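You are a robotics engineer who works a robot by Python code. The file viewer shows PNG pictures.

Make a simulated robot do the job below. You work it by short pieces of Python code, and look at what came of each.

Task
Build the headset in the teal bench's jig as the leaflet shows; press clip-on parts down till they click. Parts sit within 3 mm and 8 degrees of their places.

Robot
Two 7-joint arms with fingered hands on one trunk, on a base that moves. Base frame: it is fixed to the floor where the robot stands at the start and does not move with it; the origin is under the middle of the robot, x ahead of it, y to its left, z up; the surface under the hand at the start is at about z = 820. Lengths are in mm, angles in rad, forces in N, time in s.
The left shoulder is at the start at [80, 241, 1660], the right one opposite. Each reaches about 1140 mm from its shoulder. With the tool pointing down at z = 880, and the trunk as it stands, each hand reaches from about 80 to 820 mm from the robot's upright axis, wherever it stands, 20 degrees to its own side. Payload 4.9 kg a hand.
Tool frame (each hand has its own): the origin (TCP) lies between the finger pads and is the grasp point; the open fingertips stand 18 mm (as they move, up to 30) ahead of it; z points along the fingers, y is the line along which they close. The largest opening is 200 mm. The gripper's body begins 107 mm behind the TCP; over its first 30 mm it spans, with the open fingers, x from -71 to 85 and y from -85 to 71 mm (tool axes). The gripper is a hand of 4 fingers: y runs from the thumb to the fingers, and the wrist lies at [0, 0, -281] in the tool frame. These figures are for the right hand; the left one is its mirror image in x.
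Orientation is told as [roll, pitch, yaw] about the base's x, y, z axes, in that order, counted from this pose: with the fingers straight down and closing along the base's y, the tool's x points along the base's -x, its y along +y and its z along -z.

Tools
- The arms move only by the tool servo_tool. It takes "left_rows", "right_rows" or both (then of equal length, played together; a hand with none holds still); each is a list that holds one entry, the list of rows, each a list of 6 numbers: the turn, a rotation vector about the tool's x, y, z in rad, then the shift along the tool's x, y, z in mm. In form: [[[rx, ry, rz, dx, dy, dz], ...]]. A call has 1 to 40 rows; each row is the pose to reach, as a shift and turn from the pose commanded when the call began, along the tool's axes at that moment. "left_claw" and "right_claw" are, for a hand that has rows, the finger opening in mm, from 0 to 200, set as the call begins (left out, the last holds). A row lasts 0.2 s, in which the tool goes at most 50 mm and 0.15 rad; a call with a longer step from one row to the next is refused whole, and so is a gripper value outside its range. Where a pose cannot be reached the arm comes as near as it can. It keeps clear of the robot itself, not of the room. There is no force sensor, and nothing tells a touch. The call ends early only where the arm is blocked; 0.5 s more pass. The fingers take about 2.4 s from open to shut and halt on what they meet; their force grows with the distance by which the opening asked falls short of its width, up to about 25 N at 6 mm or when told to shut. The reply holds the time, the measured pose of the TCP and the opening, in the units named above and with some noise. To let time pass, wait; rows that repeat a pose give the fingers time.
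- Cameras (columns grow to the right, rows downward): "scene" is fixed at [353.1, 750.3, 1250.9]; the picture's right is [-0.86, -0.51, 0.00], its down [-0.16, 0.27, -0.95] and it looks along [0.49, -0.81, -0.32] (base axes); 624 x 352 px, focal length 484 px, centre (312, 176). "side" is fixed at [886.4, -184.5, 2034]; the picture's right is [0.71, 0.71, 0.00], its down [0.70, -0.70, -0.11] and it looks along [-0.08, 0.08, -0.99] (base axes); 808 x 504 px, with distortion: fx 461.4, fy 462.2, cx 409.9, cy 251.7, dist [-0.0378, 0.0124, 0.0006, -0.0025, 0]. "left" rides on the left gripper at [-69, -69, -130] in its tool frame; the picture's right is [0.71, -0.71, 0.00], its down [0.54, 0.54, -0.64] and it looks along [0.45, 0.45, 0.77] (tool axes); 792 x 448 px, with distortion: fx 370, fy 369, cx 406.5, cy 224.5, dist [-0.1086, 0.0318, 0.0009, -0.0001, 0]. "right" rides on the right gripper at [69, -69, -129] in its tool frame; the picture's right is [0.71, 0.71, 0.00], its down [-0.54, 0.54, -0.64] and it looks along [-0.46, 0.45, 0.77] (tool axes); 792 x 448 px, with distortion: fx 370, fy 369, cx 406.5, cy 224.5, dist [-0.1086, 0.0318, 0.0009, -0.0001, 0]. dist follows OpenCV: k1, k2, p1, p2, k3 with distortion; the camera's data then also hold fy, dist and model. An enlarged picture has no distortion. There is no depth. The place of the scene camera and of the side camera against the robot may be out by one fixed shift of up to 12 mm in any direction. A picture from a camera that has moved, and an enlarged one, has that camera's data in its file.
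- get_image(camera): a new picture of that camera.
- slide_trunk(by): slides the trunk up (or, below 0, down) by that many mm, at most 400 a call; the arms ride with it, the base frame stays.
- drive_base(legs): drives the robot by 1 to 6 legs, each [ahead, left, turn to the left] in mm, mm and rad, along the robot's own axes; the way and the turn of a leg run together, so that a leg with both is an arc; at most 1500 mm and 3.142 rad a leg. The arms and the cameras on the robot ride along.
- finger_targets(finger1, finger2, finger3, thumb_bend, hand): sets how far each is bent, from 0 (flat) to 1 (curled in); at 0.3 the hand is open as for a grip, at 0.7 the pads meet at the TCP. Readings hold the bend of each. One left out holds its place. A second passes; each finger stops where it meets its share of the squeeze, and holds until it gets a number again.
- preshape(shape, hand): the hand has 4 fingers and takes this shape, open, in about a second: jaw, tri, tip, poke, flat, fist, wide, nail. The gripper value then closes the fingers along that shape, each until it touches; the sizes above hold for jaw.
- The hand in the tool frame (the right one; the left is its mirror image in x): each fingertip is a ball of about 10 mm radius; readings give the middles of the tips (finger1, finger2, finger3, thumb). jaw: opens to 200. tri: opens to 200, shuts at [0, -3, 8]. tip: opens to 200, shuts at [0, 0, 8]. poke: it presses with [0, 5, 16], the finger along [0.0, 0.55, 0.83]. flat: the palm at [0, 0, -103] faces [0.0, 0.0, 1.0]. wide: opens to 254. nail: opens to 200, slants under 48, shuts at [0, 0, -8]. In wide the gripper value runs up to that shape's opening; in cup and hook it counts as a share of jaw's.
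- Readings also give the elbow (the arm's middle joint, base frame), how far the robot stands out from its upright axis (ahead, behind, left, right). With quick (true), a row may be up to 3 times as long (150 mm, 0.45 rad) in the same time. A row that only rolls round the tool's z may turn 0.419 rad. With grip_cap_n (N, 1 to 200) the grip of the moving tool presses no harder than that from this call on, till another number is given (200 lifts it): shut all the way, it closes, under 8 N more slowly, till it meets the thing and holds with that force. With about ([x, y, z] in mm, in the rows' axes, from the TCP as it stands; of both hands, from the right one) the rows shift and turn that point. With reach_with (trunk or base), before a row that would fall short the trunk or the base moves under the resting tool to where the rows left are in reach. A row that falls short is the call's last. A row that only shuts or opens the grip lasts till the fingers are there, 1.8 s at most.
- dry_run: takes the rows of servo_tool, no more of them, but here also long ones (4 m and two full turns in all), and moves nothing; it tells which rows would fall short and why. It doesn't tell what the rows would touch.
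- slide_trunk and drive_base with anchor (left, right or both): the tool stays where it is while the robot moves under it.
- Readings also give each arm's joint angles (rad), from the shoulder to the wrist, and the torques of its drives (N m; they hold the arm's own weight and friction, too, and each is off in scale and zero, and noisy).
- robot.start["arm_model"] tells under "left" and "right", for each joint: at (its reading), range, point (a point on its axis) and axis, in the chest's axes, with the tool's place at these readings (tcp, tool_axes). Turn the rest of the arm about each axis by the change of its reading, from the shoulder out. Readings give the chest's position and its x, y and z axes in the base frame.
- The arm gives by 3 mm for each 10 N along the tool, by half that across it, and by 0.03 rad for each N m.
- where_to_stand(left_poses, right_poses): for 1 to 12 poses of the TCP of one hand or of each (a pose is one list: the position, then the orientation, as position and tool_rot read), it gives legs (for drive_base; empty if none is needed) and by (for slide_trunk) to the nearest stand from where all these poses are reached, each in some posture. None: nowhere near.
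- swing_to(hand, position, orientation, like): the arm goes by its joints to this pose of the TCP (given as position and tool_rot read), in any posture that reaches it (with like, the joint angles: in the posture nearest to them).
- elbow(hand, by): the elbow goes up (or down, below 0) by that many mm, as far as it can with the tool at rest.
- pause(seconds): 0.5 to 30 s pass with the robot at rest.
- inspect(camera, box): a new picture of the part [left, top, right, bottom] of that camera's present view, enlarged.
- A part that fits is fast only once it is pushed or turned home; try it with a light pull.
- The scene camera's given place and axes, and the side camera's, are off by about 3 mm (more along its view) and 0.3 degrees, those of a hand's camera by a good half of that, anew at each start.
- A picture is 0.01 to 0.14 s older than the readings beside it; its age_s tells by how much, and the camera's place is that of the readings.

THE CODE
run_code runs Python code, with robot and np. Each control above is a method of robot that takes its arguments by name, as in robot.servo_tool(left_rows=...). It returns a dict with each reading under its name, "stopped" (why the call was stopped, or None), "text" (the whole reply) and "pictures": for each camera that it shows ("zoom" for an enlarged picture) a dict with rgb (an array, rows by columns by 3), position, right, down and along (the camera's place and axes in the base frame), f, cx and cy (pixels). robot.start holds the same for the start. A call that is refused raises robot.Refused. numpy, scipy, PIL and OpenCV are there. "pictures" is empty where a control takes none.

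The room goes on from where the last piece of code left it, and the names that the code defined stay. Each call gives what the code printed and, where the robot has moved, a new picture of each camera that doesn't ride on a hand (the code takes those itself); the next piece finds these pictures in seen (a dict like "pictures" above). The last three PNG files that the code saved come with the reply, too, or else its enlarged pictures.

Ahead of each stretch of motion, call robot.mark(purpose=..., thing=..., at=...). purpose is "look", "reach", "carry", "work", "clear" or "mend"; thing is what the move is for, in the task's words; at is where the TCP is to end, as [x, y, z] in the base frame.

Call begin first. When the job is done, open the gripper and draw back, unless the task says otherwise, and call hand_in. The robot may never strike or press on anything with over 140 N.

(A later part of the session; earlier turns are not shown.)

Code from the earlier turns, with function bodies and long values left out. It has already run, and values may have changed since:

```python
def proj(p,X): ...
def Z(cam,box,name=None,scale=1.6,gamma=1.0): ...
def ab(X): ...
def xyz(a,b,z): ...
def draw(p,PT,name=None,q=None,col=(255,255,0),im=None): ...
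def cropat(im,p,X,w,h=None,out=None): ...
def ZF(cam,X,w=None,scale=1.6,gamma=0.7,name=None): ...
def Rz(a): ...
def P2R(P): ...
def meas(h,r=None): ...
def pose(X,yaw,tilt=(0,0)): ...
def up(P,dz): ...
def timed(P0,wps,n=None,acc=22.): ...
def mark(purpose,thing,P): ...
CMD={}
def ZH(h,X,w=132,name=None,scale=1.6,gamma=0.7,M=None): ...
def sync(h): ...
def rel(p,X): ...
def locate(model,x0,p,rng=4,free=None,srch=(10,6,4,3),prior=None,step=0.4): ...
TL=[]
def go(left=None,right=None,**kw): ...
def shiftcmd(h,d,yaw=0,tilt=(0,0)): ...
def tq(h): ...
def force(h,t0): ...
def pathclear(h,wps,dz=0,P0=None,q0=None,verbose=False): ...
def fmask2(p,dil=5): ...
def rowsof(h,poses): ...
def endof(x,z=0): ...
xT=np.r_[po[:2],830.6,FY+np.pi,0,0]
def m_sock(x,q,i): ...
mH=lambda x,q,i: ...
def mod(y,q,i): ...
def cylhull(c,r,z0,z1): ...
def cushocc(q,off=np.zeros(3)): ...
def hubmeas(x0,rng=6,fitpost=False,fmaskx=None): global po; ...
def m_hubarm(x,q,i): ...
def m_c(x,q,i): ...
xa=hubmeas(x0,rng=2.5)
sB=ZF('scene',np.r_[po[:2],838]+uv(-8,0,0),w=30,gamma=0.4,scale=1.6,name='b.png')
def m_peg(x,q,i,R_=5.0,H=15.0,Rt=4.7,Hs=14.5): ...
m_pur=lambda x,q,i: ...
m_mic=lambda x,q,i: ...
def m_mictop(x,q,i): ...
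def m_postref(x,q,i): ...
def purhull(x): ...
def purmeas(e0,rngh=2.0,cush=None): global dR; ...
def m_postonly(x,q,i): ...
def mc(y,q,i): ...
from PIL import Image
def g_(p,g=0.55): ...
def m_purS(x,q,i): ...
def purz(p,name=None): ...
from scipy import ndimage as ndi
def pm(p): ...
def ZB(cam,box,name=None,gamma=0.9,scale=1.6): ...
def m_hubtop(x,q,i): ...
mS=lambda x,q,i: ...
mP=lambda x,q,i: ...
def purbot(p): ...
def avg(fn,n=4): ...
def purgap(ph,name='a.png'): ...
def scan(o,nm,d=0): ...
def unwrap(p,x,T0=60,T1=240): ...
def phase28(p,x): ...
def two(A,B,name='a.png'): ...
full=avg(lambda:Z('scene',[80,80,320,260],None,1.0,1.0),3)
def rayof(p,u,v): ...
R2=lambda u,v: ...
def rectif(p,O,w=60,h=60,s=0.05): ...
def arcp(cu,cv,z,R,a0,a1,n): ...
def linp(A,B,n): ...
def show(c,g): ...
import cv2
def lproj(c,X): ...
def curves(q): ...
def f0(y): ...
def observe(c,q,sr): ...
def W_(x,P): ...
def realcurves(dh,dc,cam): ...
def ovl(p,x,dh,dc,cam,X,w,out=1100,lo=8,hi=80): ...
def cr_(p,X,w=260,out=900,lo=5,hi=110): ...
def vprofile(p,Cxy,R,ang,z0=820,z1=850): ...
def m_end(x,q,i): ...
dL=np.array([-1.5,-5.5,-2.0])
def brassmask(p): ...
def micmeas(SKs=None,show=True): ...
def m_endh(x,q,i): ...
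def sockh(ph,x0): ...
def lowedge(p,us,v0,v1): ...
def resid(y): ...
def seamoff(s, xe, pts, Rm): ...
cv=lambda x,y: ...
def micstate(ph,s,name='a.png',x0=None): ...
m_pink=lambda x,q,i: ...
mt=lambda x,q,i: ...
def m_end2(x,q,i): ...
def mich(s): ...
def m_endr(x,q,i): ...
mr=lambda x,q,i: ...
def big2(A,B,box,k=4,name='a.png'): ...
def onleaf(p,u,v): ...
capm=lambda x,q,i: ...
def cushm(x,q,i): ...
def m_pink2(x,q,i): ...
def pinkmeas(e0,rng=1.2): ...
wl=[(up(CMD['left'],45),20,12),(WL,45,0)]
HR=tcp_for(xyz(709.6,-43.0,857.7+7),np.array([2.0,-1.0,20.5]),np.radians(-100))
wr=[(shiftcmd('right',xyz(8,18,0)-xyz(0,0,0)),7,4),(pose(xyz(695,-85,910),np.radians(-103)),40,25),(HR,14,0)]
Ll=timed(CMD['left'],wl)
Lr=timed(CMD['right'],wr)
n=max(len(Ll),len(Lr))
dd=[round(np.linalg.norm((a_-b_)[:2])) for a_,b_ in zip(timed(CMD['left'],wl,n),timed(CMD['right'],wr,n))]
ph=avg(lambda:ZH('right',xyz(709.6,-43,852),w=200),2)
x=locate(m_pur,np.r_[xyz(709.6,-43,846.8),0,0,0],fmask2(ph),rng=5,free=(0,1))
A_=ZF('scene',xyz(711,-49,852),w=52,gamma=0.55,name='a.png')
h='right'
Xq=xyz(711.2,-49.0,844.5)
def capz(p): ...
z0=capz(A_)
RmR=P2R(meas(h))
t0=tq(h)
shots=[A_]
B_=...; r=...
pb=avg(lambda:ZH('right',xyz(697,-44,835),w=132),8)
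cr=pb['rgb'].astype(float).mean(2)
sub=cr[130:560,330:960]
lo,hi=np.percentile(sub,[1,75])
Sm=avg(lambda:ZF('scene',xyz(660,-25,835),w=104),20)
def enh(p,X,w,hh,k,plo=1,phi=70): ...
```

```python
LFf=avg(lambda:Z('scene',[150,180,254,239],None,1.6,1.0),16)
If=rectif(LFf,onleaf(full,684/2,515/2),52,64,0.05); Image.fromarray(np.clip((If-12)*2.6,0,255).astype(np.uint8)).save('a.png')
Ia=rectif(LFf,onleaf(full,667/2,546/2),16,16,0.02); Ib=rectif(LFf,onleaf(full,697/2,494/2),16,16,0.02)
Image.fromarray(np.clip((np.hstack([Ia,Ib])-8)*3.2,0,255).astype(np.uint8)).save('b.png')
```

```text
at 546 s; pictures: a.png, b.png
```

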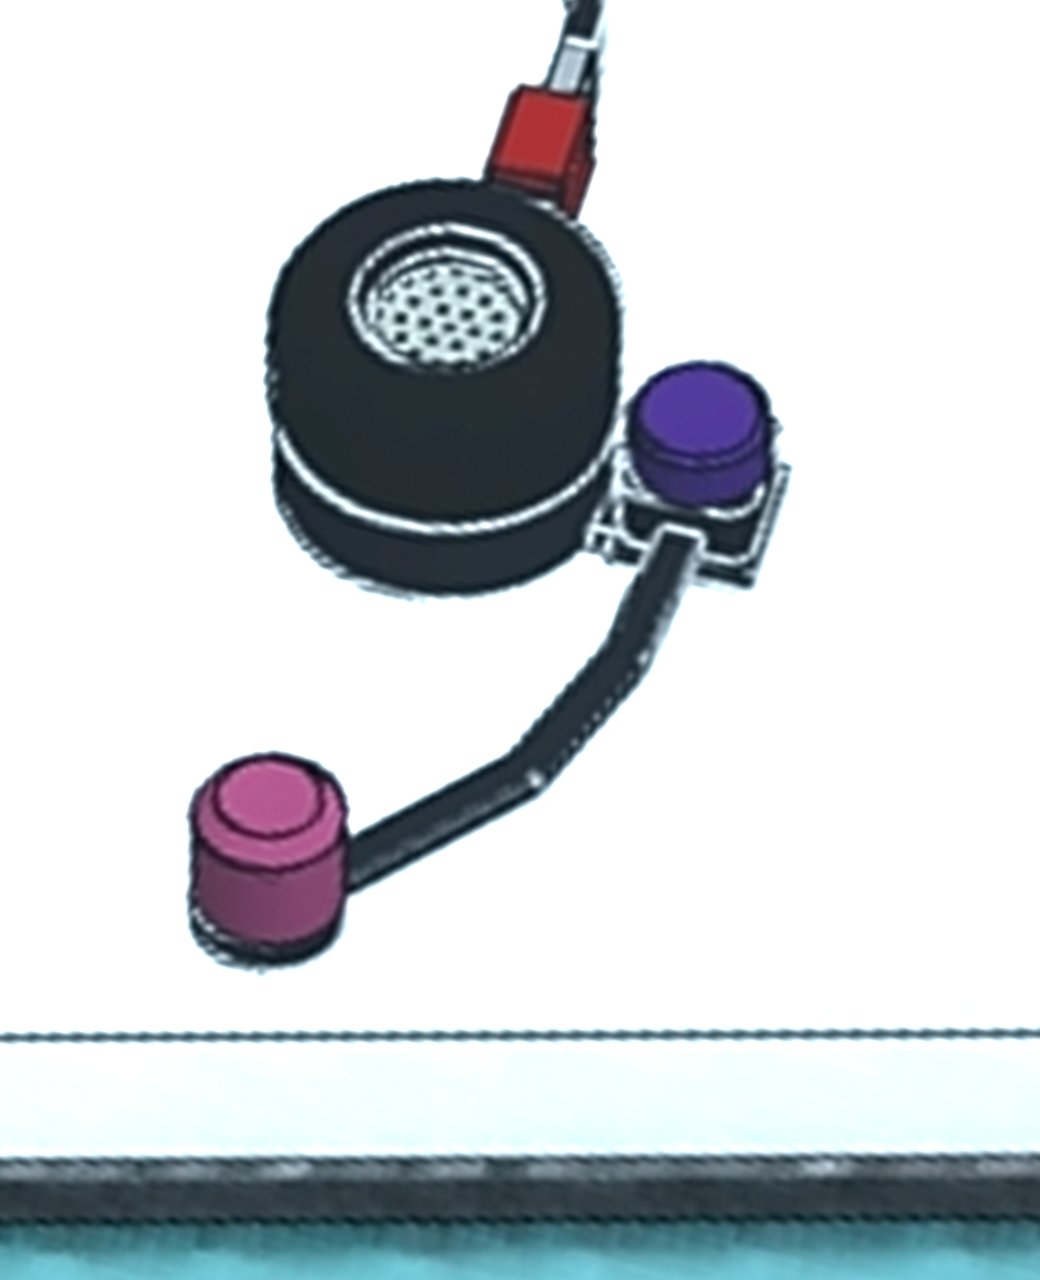

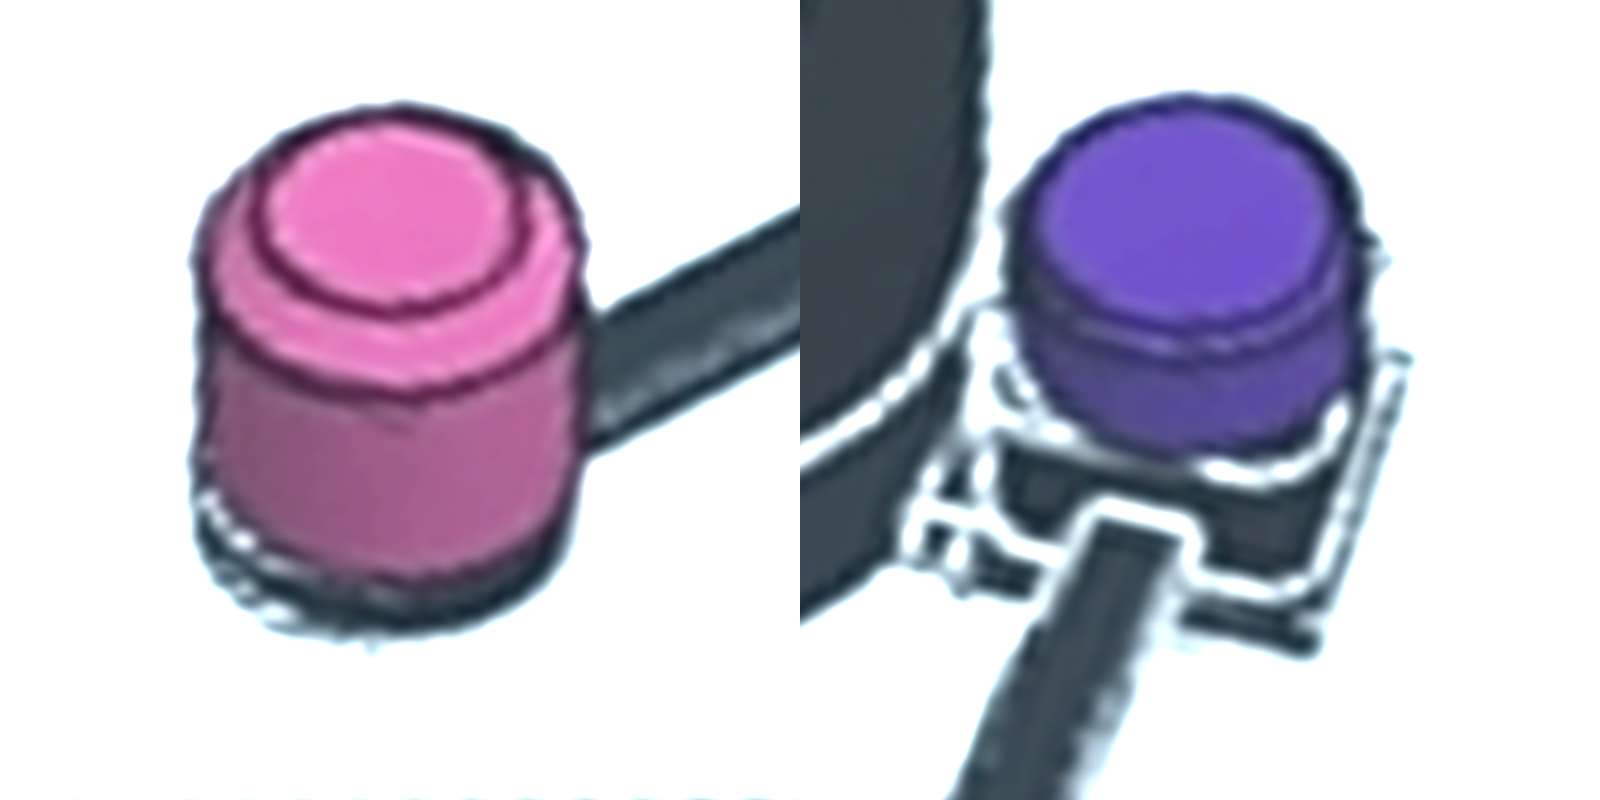

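```python
prev={}
for t in TL:
    hh_=t[0]; dz=t[4][2]
    if hh_ in prev and (dz-prev[hh_]>2.5 and t[2][2]<0): print(hh_,round(t[1],1),'cmd',np.round(t[2][:3],1),'deflection step %.1f'%(dz-prev[hh_]),'now %.1f'%dz)
    prev[hh_]=dz
import linecache
ks=sorted([k for k in linecache.cache if str(k).startswith('code')],key=lambda k:int(str(k)[4:]) if str(k)[4:].isdigit() else 0); print(len(ks),ks[:3],ks[-3:])
```

```text
left 120.2 cmd [  0.   0. -11.] deflection step 4.9 now 4.5
left 120.9 cmd [ 0.  0. -4.] deflection step 3.8 now 8.3
right 134.5 cmd [  0.    0.  -15.5] deflection step 7.5 now 8.2
left 146.2 cmd [  0.    0.  -13.5] deflection step 12.4 now 11.0
left 168.6 cmd [  0.   0. -14.] deflection step 10.4 now 5.1
right 185.0 cmd [  0.   0. -14.] deflection step 7.8 now 6.2
left 202.2 cmd [  0.   0. -14.] deflection step 9.3 now 6.0
right 217.0 cmd [  0.    0.  -14.5] deflection step 9.7 now 7.1
left 230.7 cmd [  0.   0. -15.] deflection step 5.8 now 2.7
left 263.1 cmd [  0.   0. -20.] deflection step 7.3 now 4.2
right 281.1 cmd [  0.   0. -15.] deflection step 8.2 now 1.0
left 284.0 cmd [  0.7  -0.3 -22. ] deflection step 4.7 now -2.6
left 314.7 cmd [  0.   0. -21.] deflection step 5.6 now 1.3
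left 337.9 cmd [  0.   0. -23.] deflection step 9.2 now 4.7
left 377.8 cmd [  0.   0. -23.] deflection step 8.6 now 5.5
left 422.0 cmd [-17.2 -17.8 -27.8] deflection step 6.5 now -1.1
left 423.9 cmd [  0.   0. -14.] deflection step 8.4 now 6.6
right 432.8 cmd [  0.9   1.2 -22.5] deflection step 7.4 now 0.2
right 433.5 cmd [ 0.  0. -4.] deflection step 3.7 now 3.9
left 436.8 cmd [  1.2   0.  -14. ] deflection step 2.6 now 1.0
left 463.4 cmd [  0.    0.  -17.5] deflection step 8.9 now 9.0
left 466.5 cmd [  0.    0.  -17.5] deflection step 7.3 now 7.2
right 494.8 cmd [  0.   0. -19.] deflection step 14.3 now 9.2
right 495.9 cmd [ 0.  0. -8.] deflection step 5.3 now 14.5
right 506.2 cmd [ 0.  0. -5.] deflection step 3.6 now -1.8
right 507.7 cmd [ 0.  0. -9.] deflection step 7.5 now 5.7
right 525.1 cmd [  1.    0.3 -25.5] deflection step 8.3 now 4.0
right 544.3 cmd [-0.9  0.1 -4. ] deflection step 4.3 now 0.4
right 545.2 cmd [-0.9  0.1 -4. ] deflection step 2.7 now 3.1
right 546.1 cmd [-0.9  0.1 -4. ] deflection step 3.5 now 6.6
432 ['code0', 'code1', 'code2'] ['code429', 'code430', 'code431']
at 546 s; pictures: none, as the robot has not moved
```

```python
src={k:''.join(linecache.cache[k][2]) for k in ks}
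print('xa',ab(xa[:3]),np.degrees(xa[3:]),'end',ab(endof(xa)))
print('xT',ab(xT[:3]),np.degrees(xT[3:]))
print(src['code354'][:2500])
Image.fromarray(g_(sB,0.45)).save('a.png')
```

```text
xa [712.26 -47.6  832.74] [152.11   0.38  -0.38] end [603.72  -2.96 832.81]
xT [711.69 -47.4  830.6 ] [153.6   0.    0. ]
at 546 s; pictures: a.png
```

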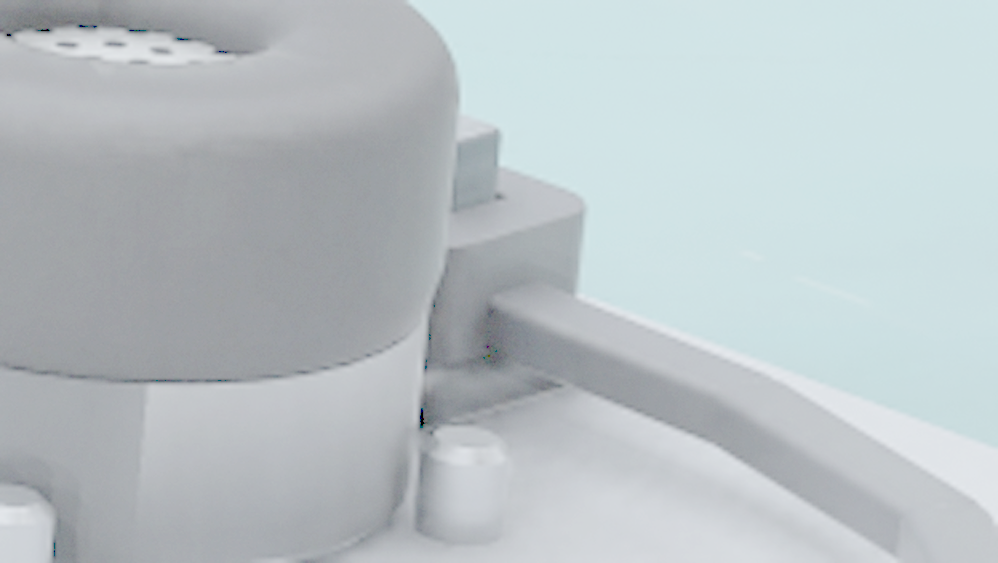

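```python
a1=avg(lambda:ZF('scene',xyz(772,0,842),w=104),4); a2=avg(lambda:ZF('scene',xyz(760,130,842),w=104),4)
Image.fromarray(np.array(cropat(g_(a1,0.55),a1,xyz(790,15,842),420,260,1300))).save('a.png')
Image.fromarray(g_(a2,0.55)).save('b.png')
i1=[k for k in ks if 'cushion' in src[k] and "mark('mend'" in src[k]]; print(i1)
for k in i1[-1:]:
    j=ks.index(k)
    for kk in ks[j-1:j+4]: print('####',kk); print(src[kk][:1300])
```

```text
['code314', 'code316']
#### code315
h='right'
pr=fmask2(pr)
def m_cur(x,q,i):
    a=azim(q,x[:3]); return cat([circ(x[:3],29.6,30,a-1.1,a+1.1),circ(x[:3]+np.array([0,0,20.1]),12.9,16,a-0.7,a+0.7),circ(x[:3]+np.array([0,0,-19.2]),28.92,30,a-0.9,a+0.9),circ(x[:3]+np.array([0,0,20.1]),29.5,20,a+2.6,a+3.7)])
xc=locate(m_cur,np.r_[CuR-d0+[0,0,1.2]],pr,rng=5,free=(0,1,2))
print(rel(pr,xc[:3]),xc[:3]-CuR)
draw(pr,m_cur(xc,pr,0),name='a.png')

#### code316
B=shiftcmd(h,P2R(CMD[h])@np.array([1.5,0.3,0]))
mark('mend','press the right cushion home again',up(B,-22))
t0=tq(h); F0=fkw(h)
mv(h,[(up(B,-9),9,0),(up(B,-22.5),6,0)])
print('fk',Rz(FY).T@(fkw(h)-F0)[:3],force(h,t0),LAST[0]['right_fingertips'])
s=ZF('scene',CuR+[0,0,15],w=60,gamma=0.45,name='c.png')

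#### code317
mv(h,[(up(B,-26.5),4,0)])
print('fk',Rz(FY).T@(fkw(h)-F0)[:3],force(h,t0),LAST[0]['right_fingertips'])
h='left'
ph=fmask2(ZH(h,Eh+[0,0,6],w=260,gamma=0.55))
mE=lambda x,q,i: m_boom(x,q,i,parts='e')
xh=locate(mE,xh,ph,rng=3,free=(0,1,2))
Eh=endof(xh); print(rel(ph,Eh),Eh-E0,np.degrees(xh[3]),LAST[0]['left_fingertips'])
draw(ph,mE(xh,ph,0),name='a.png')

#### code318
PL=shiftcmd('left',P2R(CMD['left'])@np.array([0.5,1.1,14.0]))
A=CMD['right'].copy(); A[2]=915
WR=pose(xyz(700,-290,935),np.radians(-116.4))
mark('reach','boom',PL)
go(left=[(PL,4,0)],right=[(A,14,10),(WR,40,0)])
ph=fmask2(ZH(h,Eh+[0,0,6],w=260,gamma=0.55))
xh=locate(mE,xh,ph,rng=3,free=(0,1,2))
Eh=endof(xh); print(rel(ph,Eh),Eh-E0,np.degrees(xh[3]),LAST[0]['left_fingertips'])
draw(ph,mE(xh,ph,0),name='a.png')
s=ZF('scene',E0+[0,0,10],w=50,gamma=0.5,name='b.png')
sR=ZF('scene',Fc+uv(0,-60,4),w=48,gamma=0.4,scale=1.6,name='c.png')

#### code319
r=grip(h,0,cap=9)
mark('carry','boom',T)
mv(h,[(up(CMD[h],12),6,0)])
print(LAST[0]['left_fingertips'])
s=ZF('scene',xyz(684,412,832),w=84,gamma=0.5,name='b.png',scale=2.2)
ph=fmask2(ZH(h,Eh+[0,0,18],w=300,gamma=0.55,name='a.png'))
at 546 s; pictures: a.png, b.png
```

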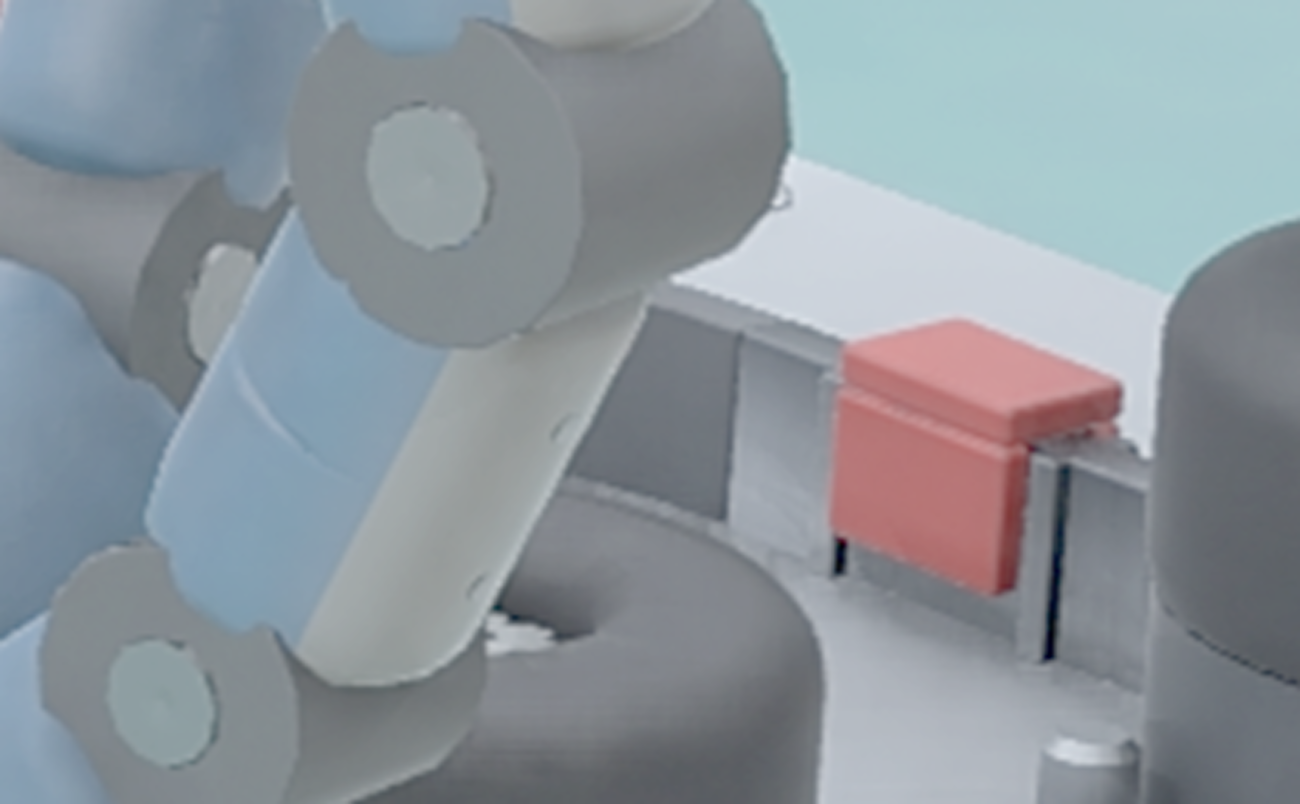

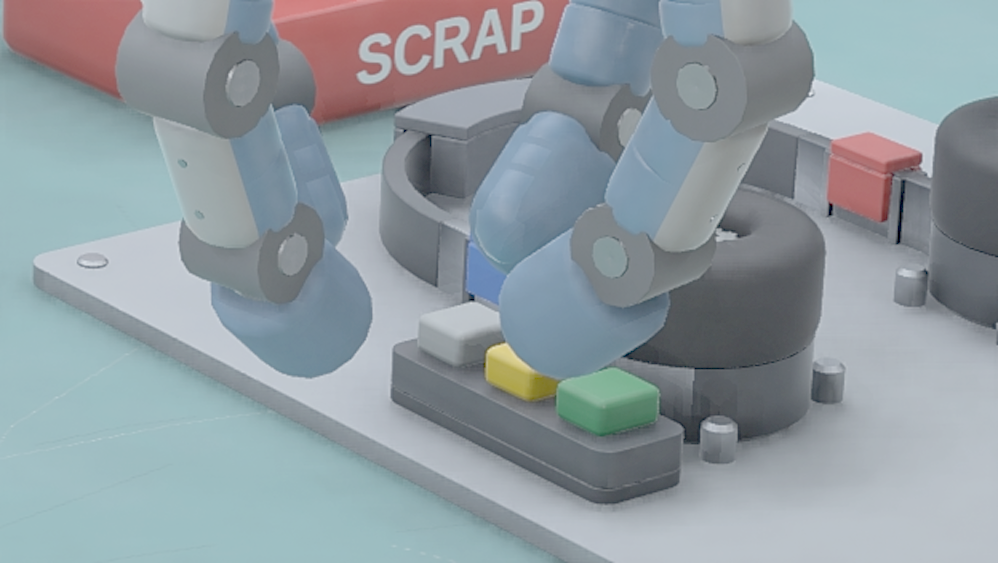

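```python
h='right'
for k,dv in enumerate(([0,-0.5,8.0],[0,0.0,7.0])):
    r=go(right=[(shiftcmd(h,RmR@np.array(dv)),4,0)],grip_cap_n=200)
    B_=ZF('scene',xyz(711,-49,852),w=52,gamma=0.55)
    print('   ',force(h,t0),r['right_fingertips'][3],'cap z',capz(B_))
    if capz(B_)<z0-0.6 or r['right_fingertips'][3][1]>8.5: break
two(A_,B_)
```

```text
t547.2 right abz [704.41 -45.89 873.2 ] yaw -100.3 err [-2.25  2.42 18.97] [-9. -3. -5.] w 0.0 q [ 0.01 -0.2  -0.26  1.94 -0.06 -1.74 -0.21] chest z 1566.3
   fk-true [-8.64  2.24 16.18]  read-true [-4.37  0.98 14.51]
    (np.float64(-45.394201639645985), array([ 15.75,  -2.57, -54.42])) [-0.1, 3.7, 4.7] cap z 844.75
t548.1 right abz [704.55 -45.49 871.9 ] yaw -100.2 err [-1.91  2.74 24.67] [ -9. -11.  -4.] w 0.0 q [ 0.02 -0.21 -0.26  1.94 -0.06 -1.74 -0.21] chest z 1566.3
   fk-true [-10.86   1.72  21.78]  read-true [-4.21  1.42 20.21]
    (np.float64(-57.715391996933086), array([ 21.07,  -3.37, -69.81])) [-0.4, 4.9, 3.9] cap z 844.75
at 548 s; pictures: scene, side, a.png
```

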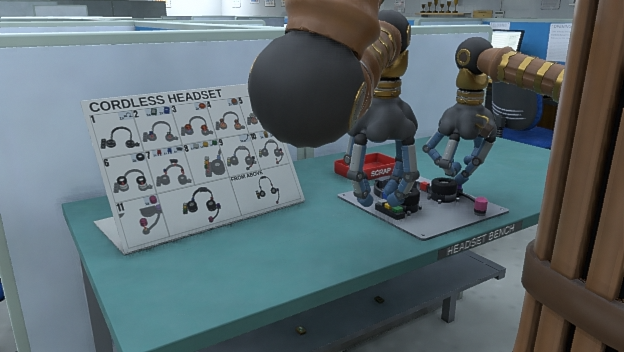

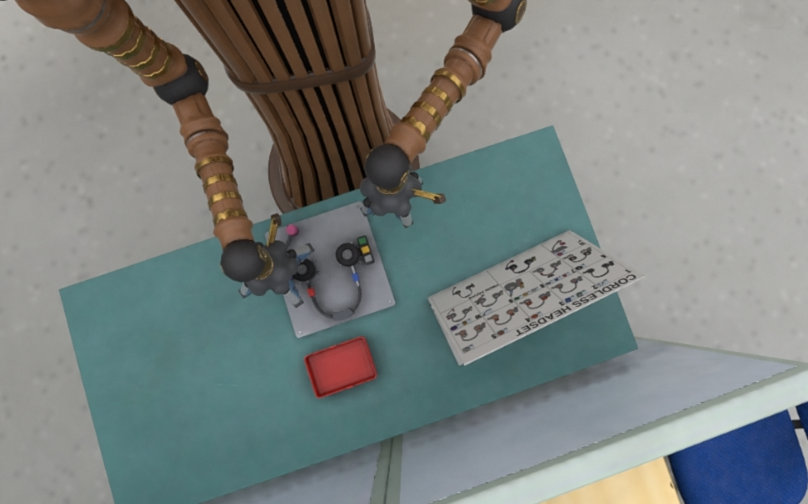

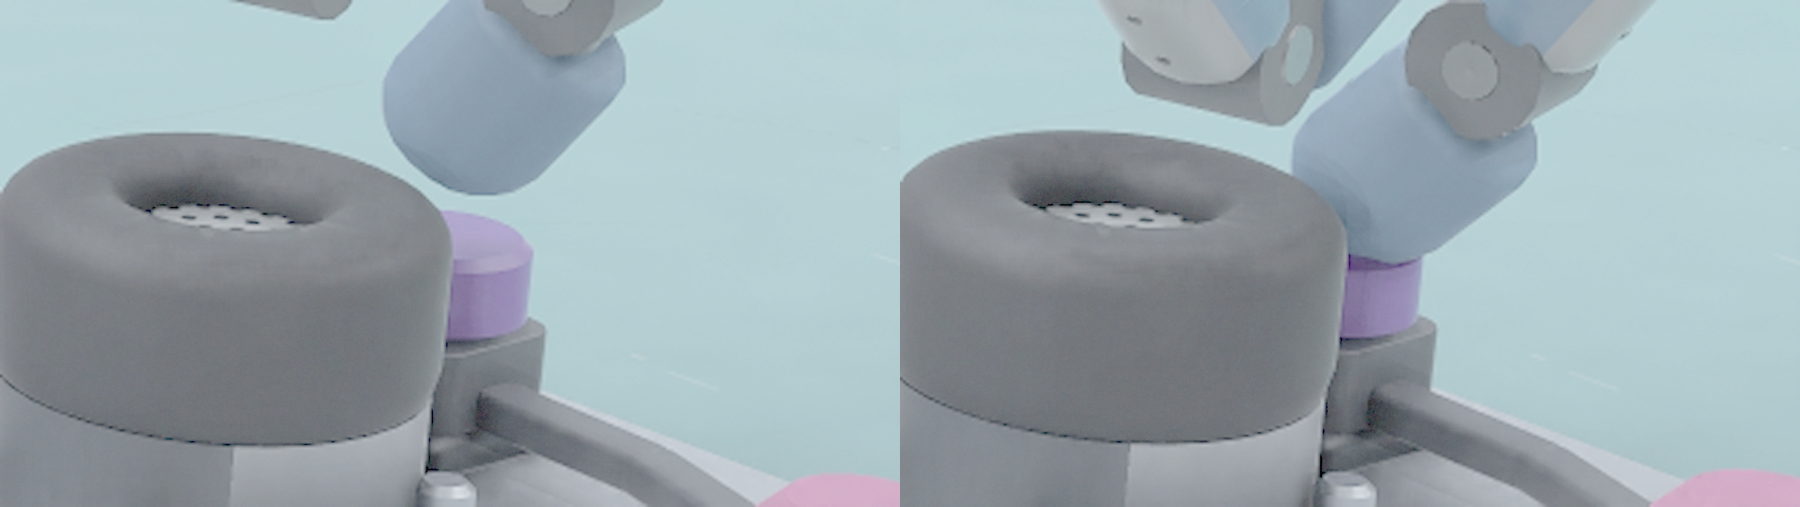

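```python
h='right'
P1=shiftcmd(h,RmR@np.array([0,2.5,0])); P1[2]=877; P2=P1.copy(); P2[2]=902
mark('clear','purple cap',P2)
r=go(right=[(P1,7,2),(P2,16,0)])
for k in ks:
    if 'SK=' in src[k] and int(k[4:])<362: print('####',k); print(src[k][:1800])
B_=ZF('scene',xyz(660,-25,845),w=80,gamma=0.55,name='a.png')
```

```text
t550.5 right abz [706.12 -43.93 900.6 ] yaw -100.1 err [-2.27  3.88 -1.4 ] [-2.  6. -2.] w 0.0 q [ 0.01 -0.19 -0.27  2.01 -0.06 -1.83 -0.21] chest z 1565.5
   fk-true [-8.95  2.76 -3.86]  read-true [-5.04  2.28 -5.87]
#### code352
sp=ZF('side',np.r_[po[:2],845]+uv(-30,30,0),w=90,gamma=0.6,scale=1.8)
po=locate(m_sq,po,sp,rng=2.5,free=(0,1,3),srch=(8,5,3)); print(ab(po[:3]),np.degrees(po[3]))
cR=locate(m_c,np.r_[CuR[:2],865,12.9],sp,rng=2.5,free=(0,1),srch=(4,3)); print(ab(cR[:3]))
SK=locate(lambda x,q,i: cat([circ(x[:3],5.85,24),circ(x[:3],8.94,30)]),np.r_[RE[:2],843.2],sp,rng=3,free=(0,1),srch=(5,3)); print(ab(SK),Rz(FY).T@(SK-RE[:3]),'boom angle',np.degrees(np.arctan2(*(SK-po[:3])[[1,0]])))
FY=np.arctan2(*(cR[:3]-po[:3])[[1,0]])-np.pi/2; print('FY by post-cup',np.degrees(FY))
FY=np.arctan2(*(SK-po[:3])[[1,0]])-np.arctan2(45.3,-108.4); print('FY by boom',np.degrees(FY))
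CuR=np.r_[cR[:2],844.]
draw(sp,cat([m_sq(po,sp,0),circ(SK,5.85,24),m_c(cR,sp,0)]),name='a.png')
at 551 s; pictures: scene, side, a.png
```

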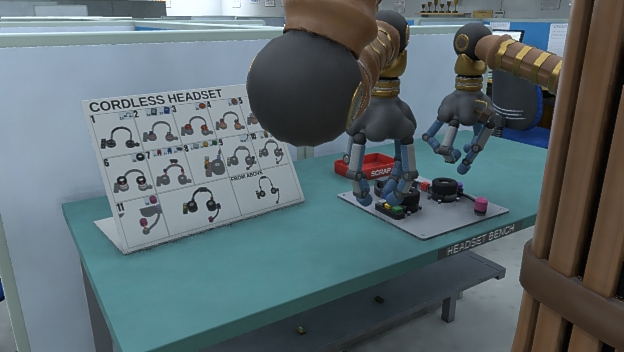

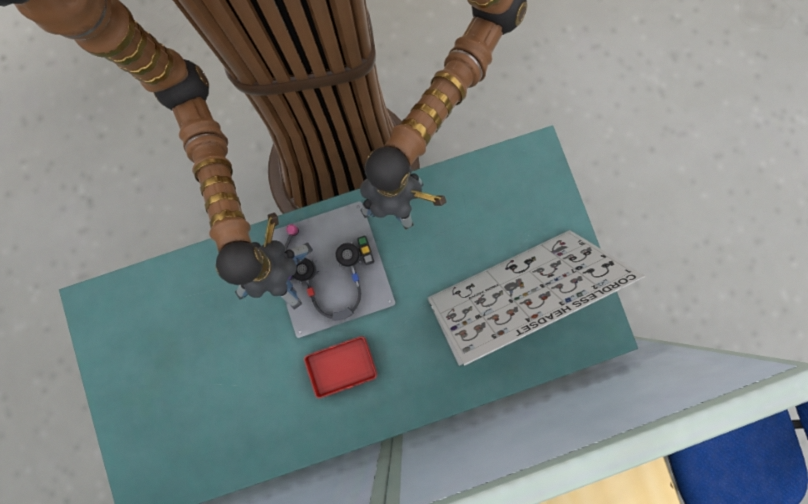

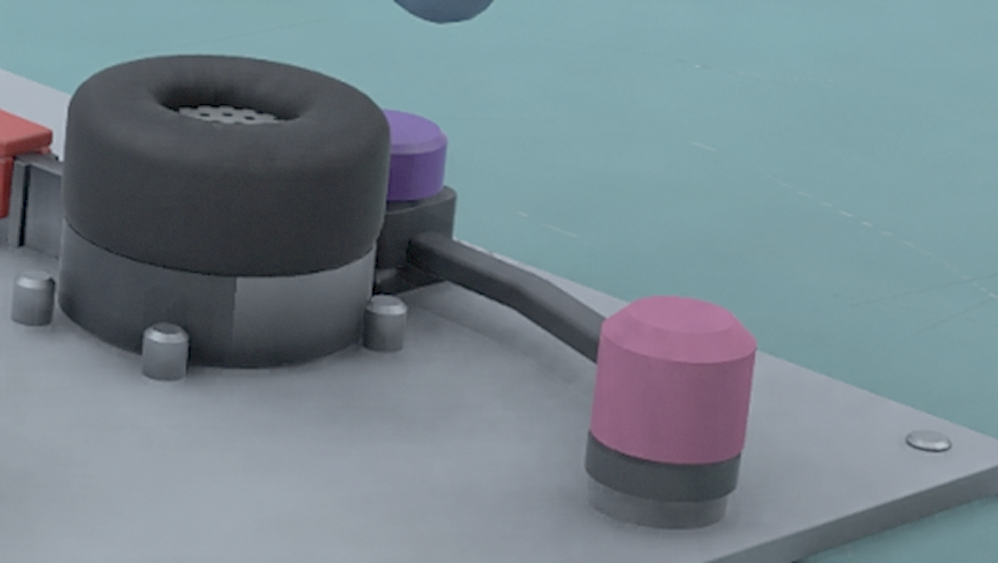

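```python
D3=avg(lambda:ZF('side',xyz(712,100,860)),3)
cL=locate(m_c,np.r_[xyz(713,117,865),12.9],D3,rng=4,free=(0,1),srch=(5,3)); print(ab(cL[:3]))
draw(D3,m_c(cL,D3,0),'a.png')
FYn=np.radians(-27.0); un=Rz(FYn)@[1,0,0]; vn=Rz(FYn)@[0,1,0]
tl=-np.radians(30)*un
Q=np.r_[cL[:2],869]+21*un-2*vn
PLc=pose(Q,np.radians(-297),tl[:2]); RL=P2R(PLc); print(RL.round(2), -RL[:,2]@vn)
PLc[:3]=Q-dL+[0,0,11]-RL@np.array([0,0.5,8])
print(ab(PLc[:3]))
sync('left')
wl=[(up(PLc,45)+np.r_[25*vn,0,0,0],30,15),(up(PLc,16),14,0)]
q_=pathclear('left',wl); print(len(timed(CMD['left'],wl)))
rows=rowsof('left',[up(PLc,45),up(PLc,16),up(PLc,-10)])
print(robot.dry_run(left_rows=[[list(map(float,x)) for x in rows]])['text'][:500])
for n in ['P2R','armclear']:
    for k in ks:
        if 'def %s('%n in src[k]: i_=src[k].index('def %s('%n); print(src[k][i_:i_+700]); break
```

```text
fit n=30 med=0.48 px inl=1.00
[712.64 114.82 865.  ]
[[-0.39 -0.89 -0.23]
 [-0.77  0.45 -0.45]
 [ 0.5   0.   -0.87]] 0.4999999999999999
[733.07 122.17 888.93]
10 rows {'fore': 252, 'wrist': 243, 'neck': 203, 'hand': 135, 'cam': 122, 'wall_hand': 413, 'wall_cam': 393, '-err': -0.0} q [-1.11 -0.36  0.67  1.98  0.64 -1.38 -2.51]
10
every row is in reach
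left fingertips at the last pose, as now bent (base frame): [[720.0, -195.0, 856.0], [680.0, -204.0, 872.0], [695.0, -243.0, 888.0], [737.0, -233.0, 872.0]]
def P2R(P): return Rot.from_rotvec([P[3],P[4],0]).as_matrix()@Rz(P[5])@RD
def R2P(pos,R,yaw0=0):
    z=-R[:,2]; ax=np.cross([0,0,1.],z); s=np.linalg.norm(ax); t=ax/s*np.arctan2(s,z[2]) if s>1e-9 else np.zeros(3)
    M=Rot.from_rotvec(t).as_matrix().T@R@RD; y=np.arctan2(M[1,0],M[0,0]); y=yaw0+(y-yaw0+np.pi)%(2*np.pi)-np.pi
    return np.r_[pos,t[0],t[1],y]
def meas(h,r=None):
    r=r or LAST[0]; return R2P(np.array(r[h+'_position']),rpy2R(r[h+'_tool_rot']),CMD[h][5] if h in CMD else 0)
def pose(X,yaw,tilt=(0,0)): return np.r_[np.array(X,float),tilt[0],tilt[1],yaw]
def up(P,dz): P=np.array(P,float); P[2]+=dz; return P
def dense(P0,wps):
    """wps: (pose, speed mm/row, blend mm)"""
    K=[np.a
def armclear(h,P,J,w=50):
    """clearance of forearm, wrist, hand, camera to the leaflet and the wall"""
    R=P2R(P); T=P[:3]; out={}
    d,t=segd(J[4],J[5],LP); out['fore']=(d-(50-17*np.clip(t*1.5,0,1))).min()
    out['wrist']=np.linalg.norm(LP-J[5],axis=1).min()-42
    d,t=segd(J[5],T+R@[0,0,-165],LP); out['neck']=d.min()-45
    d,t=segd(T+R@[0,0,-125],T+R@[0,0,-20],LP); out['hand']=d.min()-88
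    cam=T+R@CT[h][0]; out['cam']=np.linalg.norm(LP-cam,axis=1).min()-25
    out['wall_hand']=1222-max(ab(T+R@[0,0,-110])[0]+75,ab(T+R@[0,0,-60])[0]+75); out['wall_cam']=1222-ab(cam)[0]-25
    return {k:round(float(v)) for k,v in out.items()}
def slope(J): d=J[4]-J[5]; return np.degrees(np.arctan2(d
at 551 s; pictures: scene, side, a.png
```

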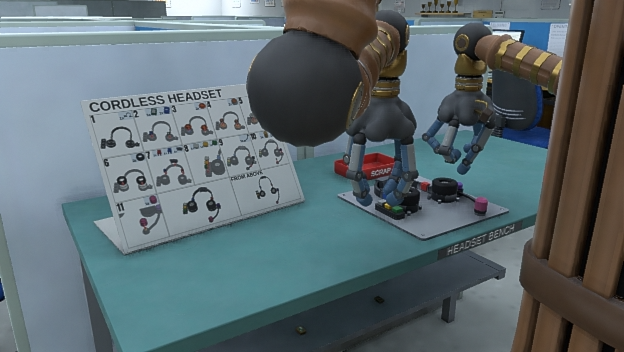

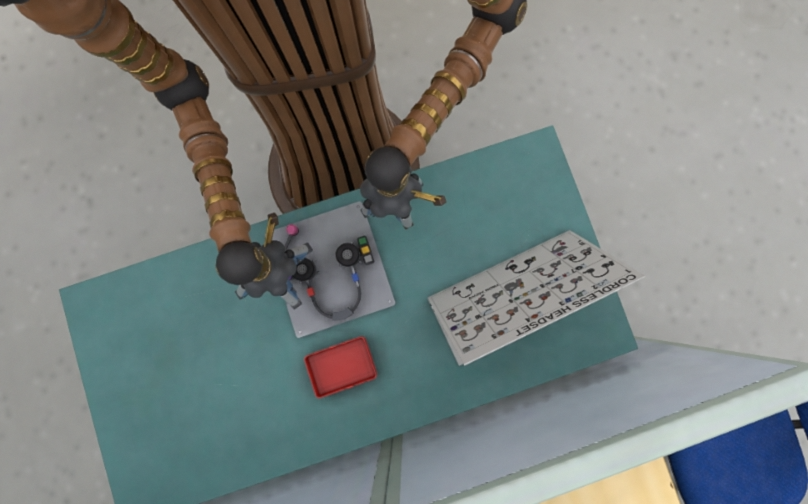

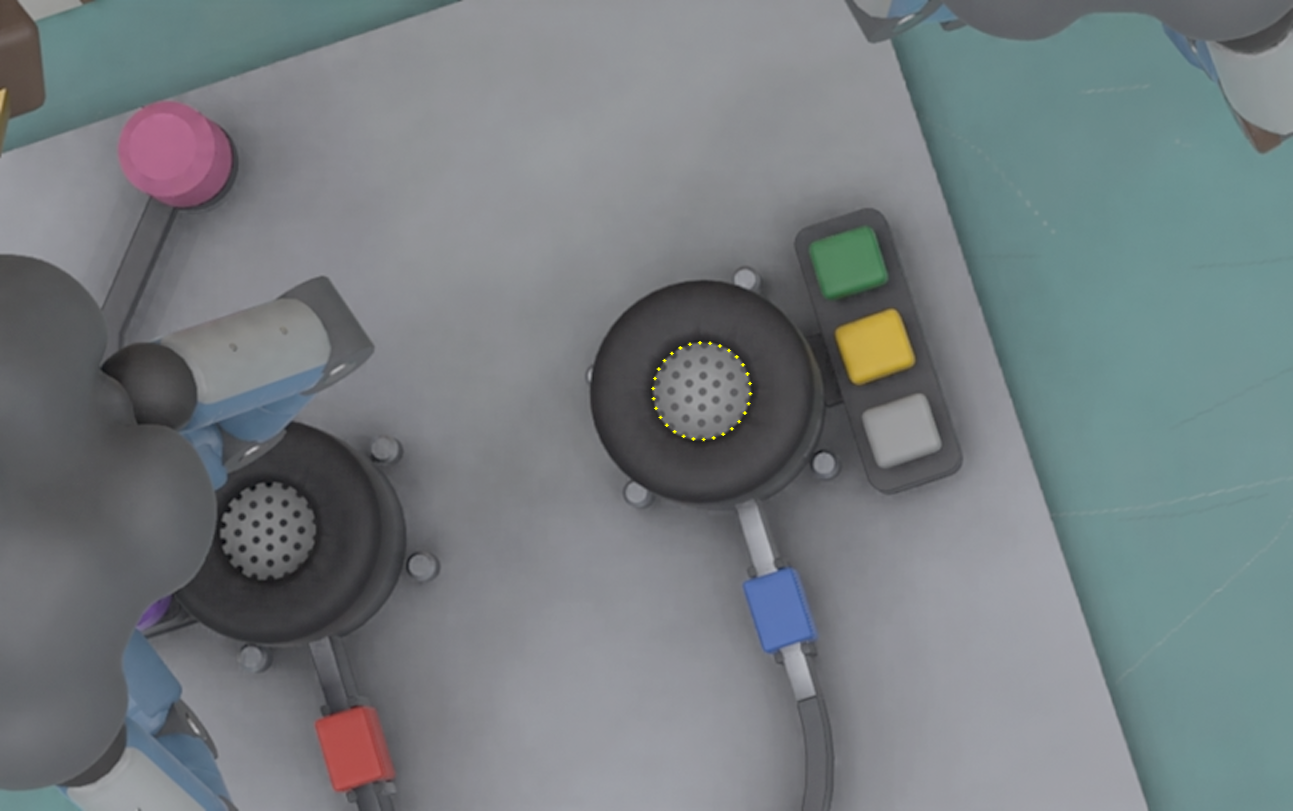

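```python
import inspect as _i
print(PLc); print(wl)
r=robot.get_image(camera='side'); 
from PIL import Image
Image.fromarray(r['pictures']['side']['rgb']).save('a.png')
r=robot.get_image(camera='scene'); 
Image.fromarray(r['pictures']['scene']['rgb']).save('b.png')
print(r['text'][:1500])
```

```text
[ 711.16 -215.81  888.93   -0.47    0.24   -5.18]
[(array([ 722.5 , -193.53,  933.93,   -0.47,    0.24,   -5.18]), 30, 15), (array([ 711.16, -215.81,  904.93,   -0.47,    0.24,   -5.18]), 14, 0)]
taken
at 551 s; pictures: a.png, b.png
```

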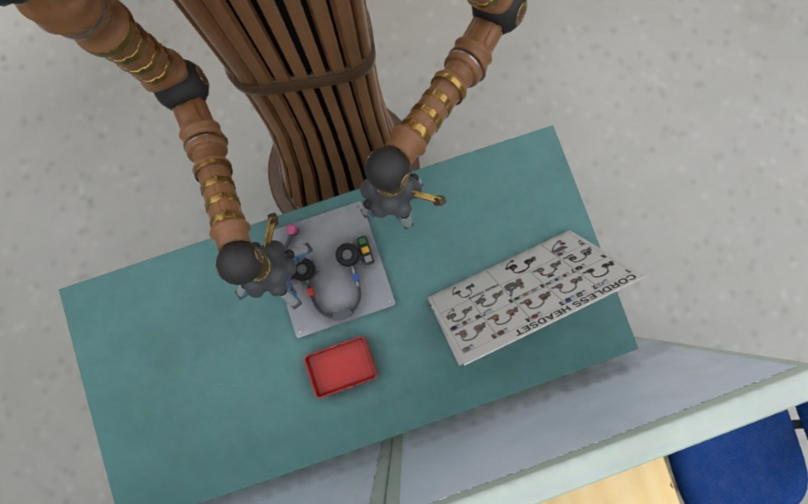

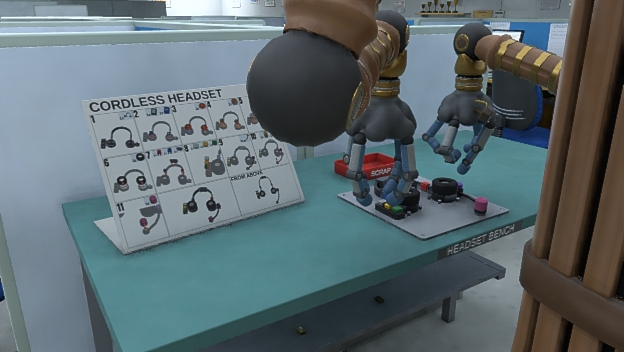

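```python
def zs(cam,box,name,g=0.8):
    r=robot.inspect(camera=cam,box=box); p=r['pictures']['zoom']['rgb']
    Image.fromarray(p).resize((p.shape[1]*3//2,p.shape[0]*3//2),Image.LANCZOS).save(name); return p
zs('scene',[105,190,175,250],'a.png')
zs('scene',[215,125,295,180],'b.png')
zs('scene',[165,170,295,235],'c.png')
print(list(src.keys())[-10:] if isinstance(src,dict) else type(src), len(ks))
```

```text
['code422', 'code423', 'code424', 'code425', 'code426', 'code427', 'code428', 'code429', 'code430', 'code431'] 432
at 551 s; pictures: a.png, b.png, c.png
```

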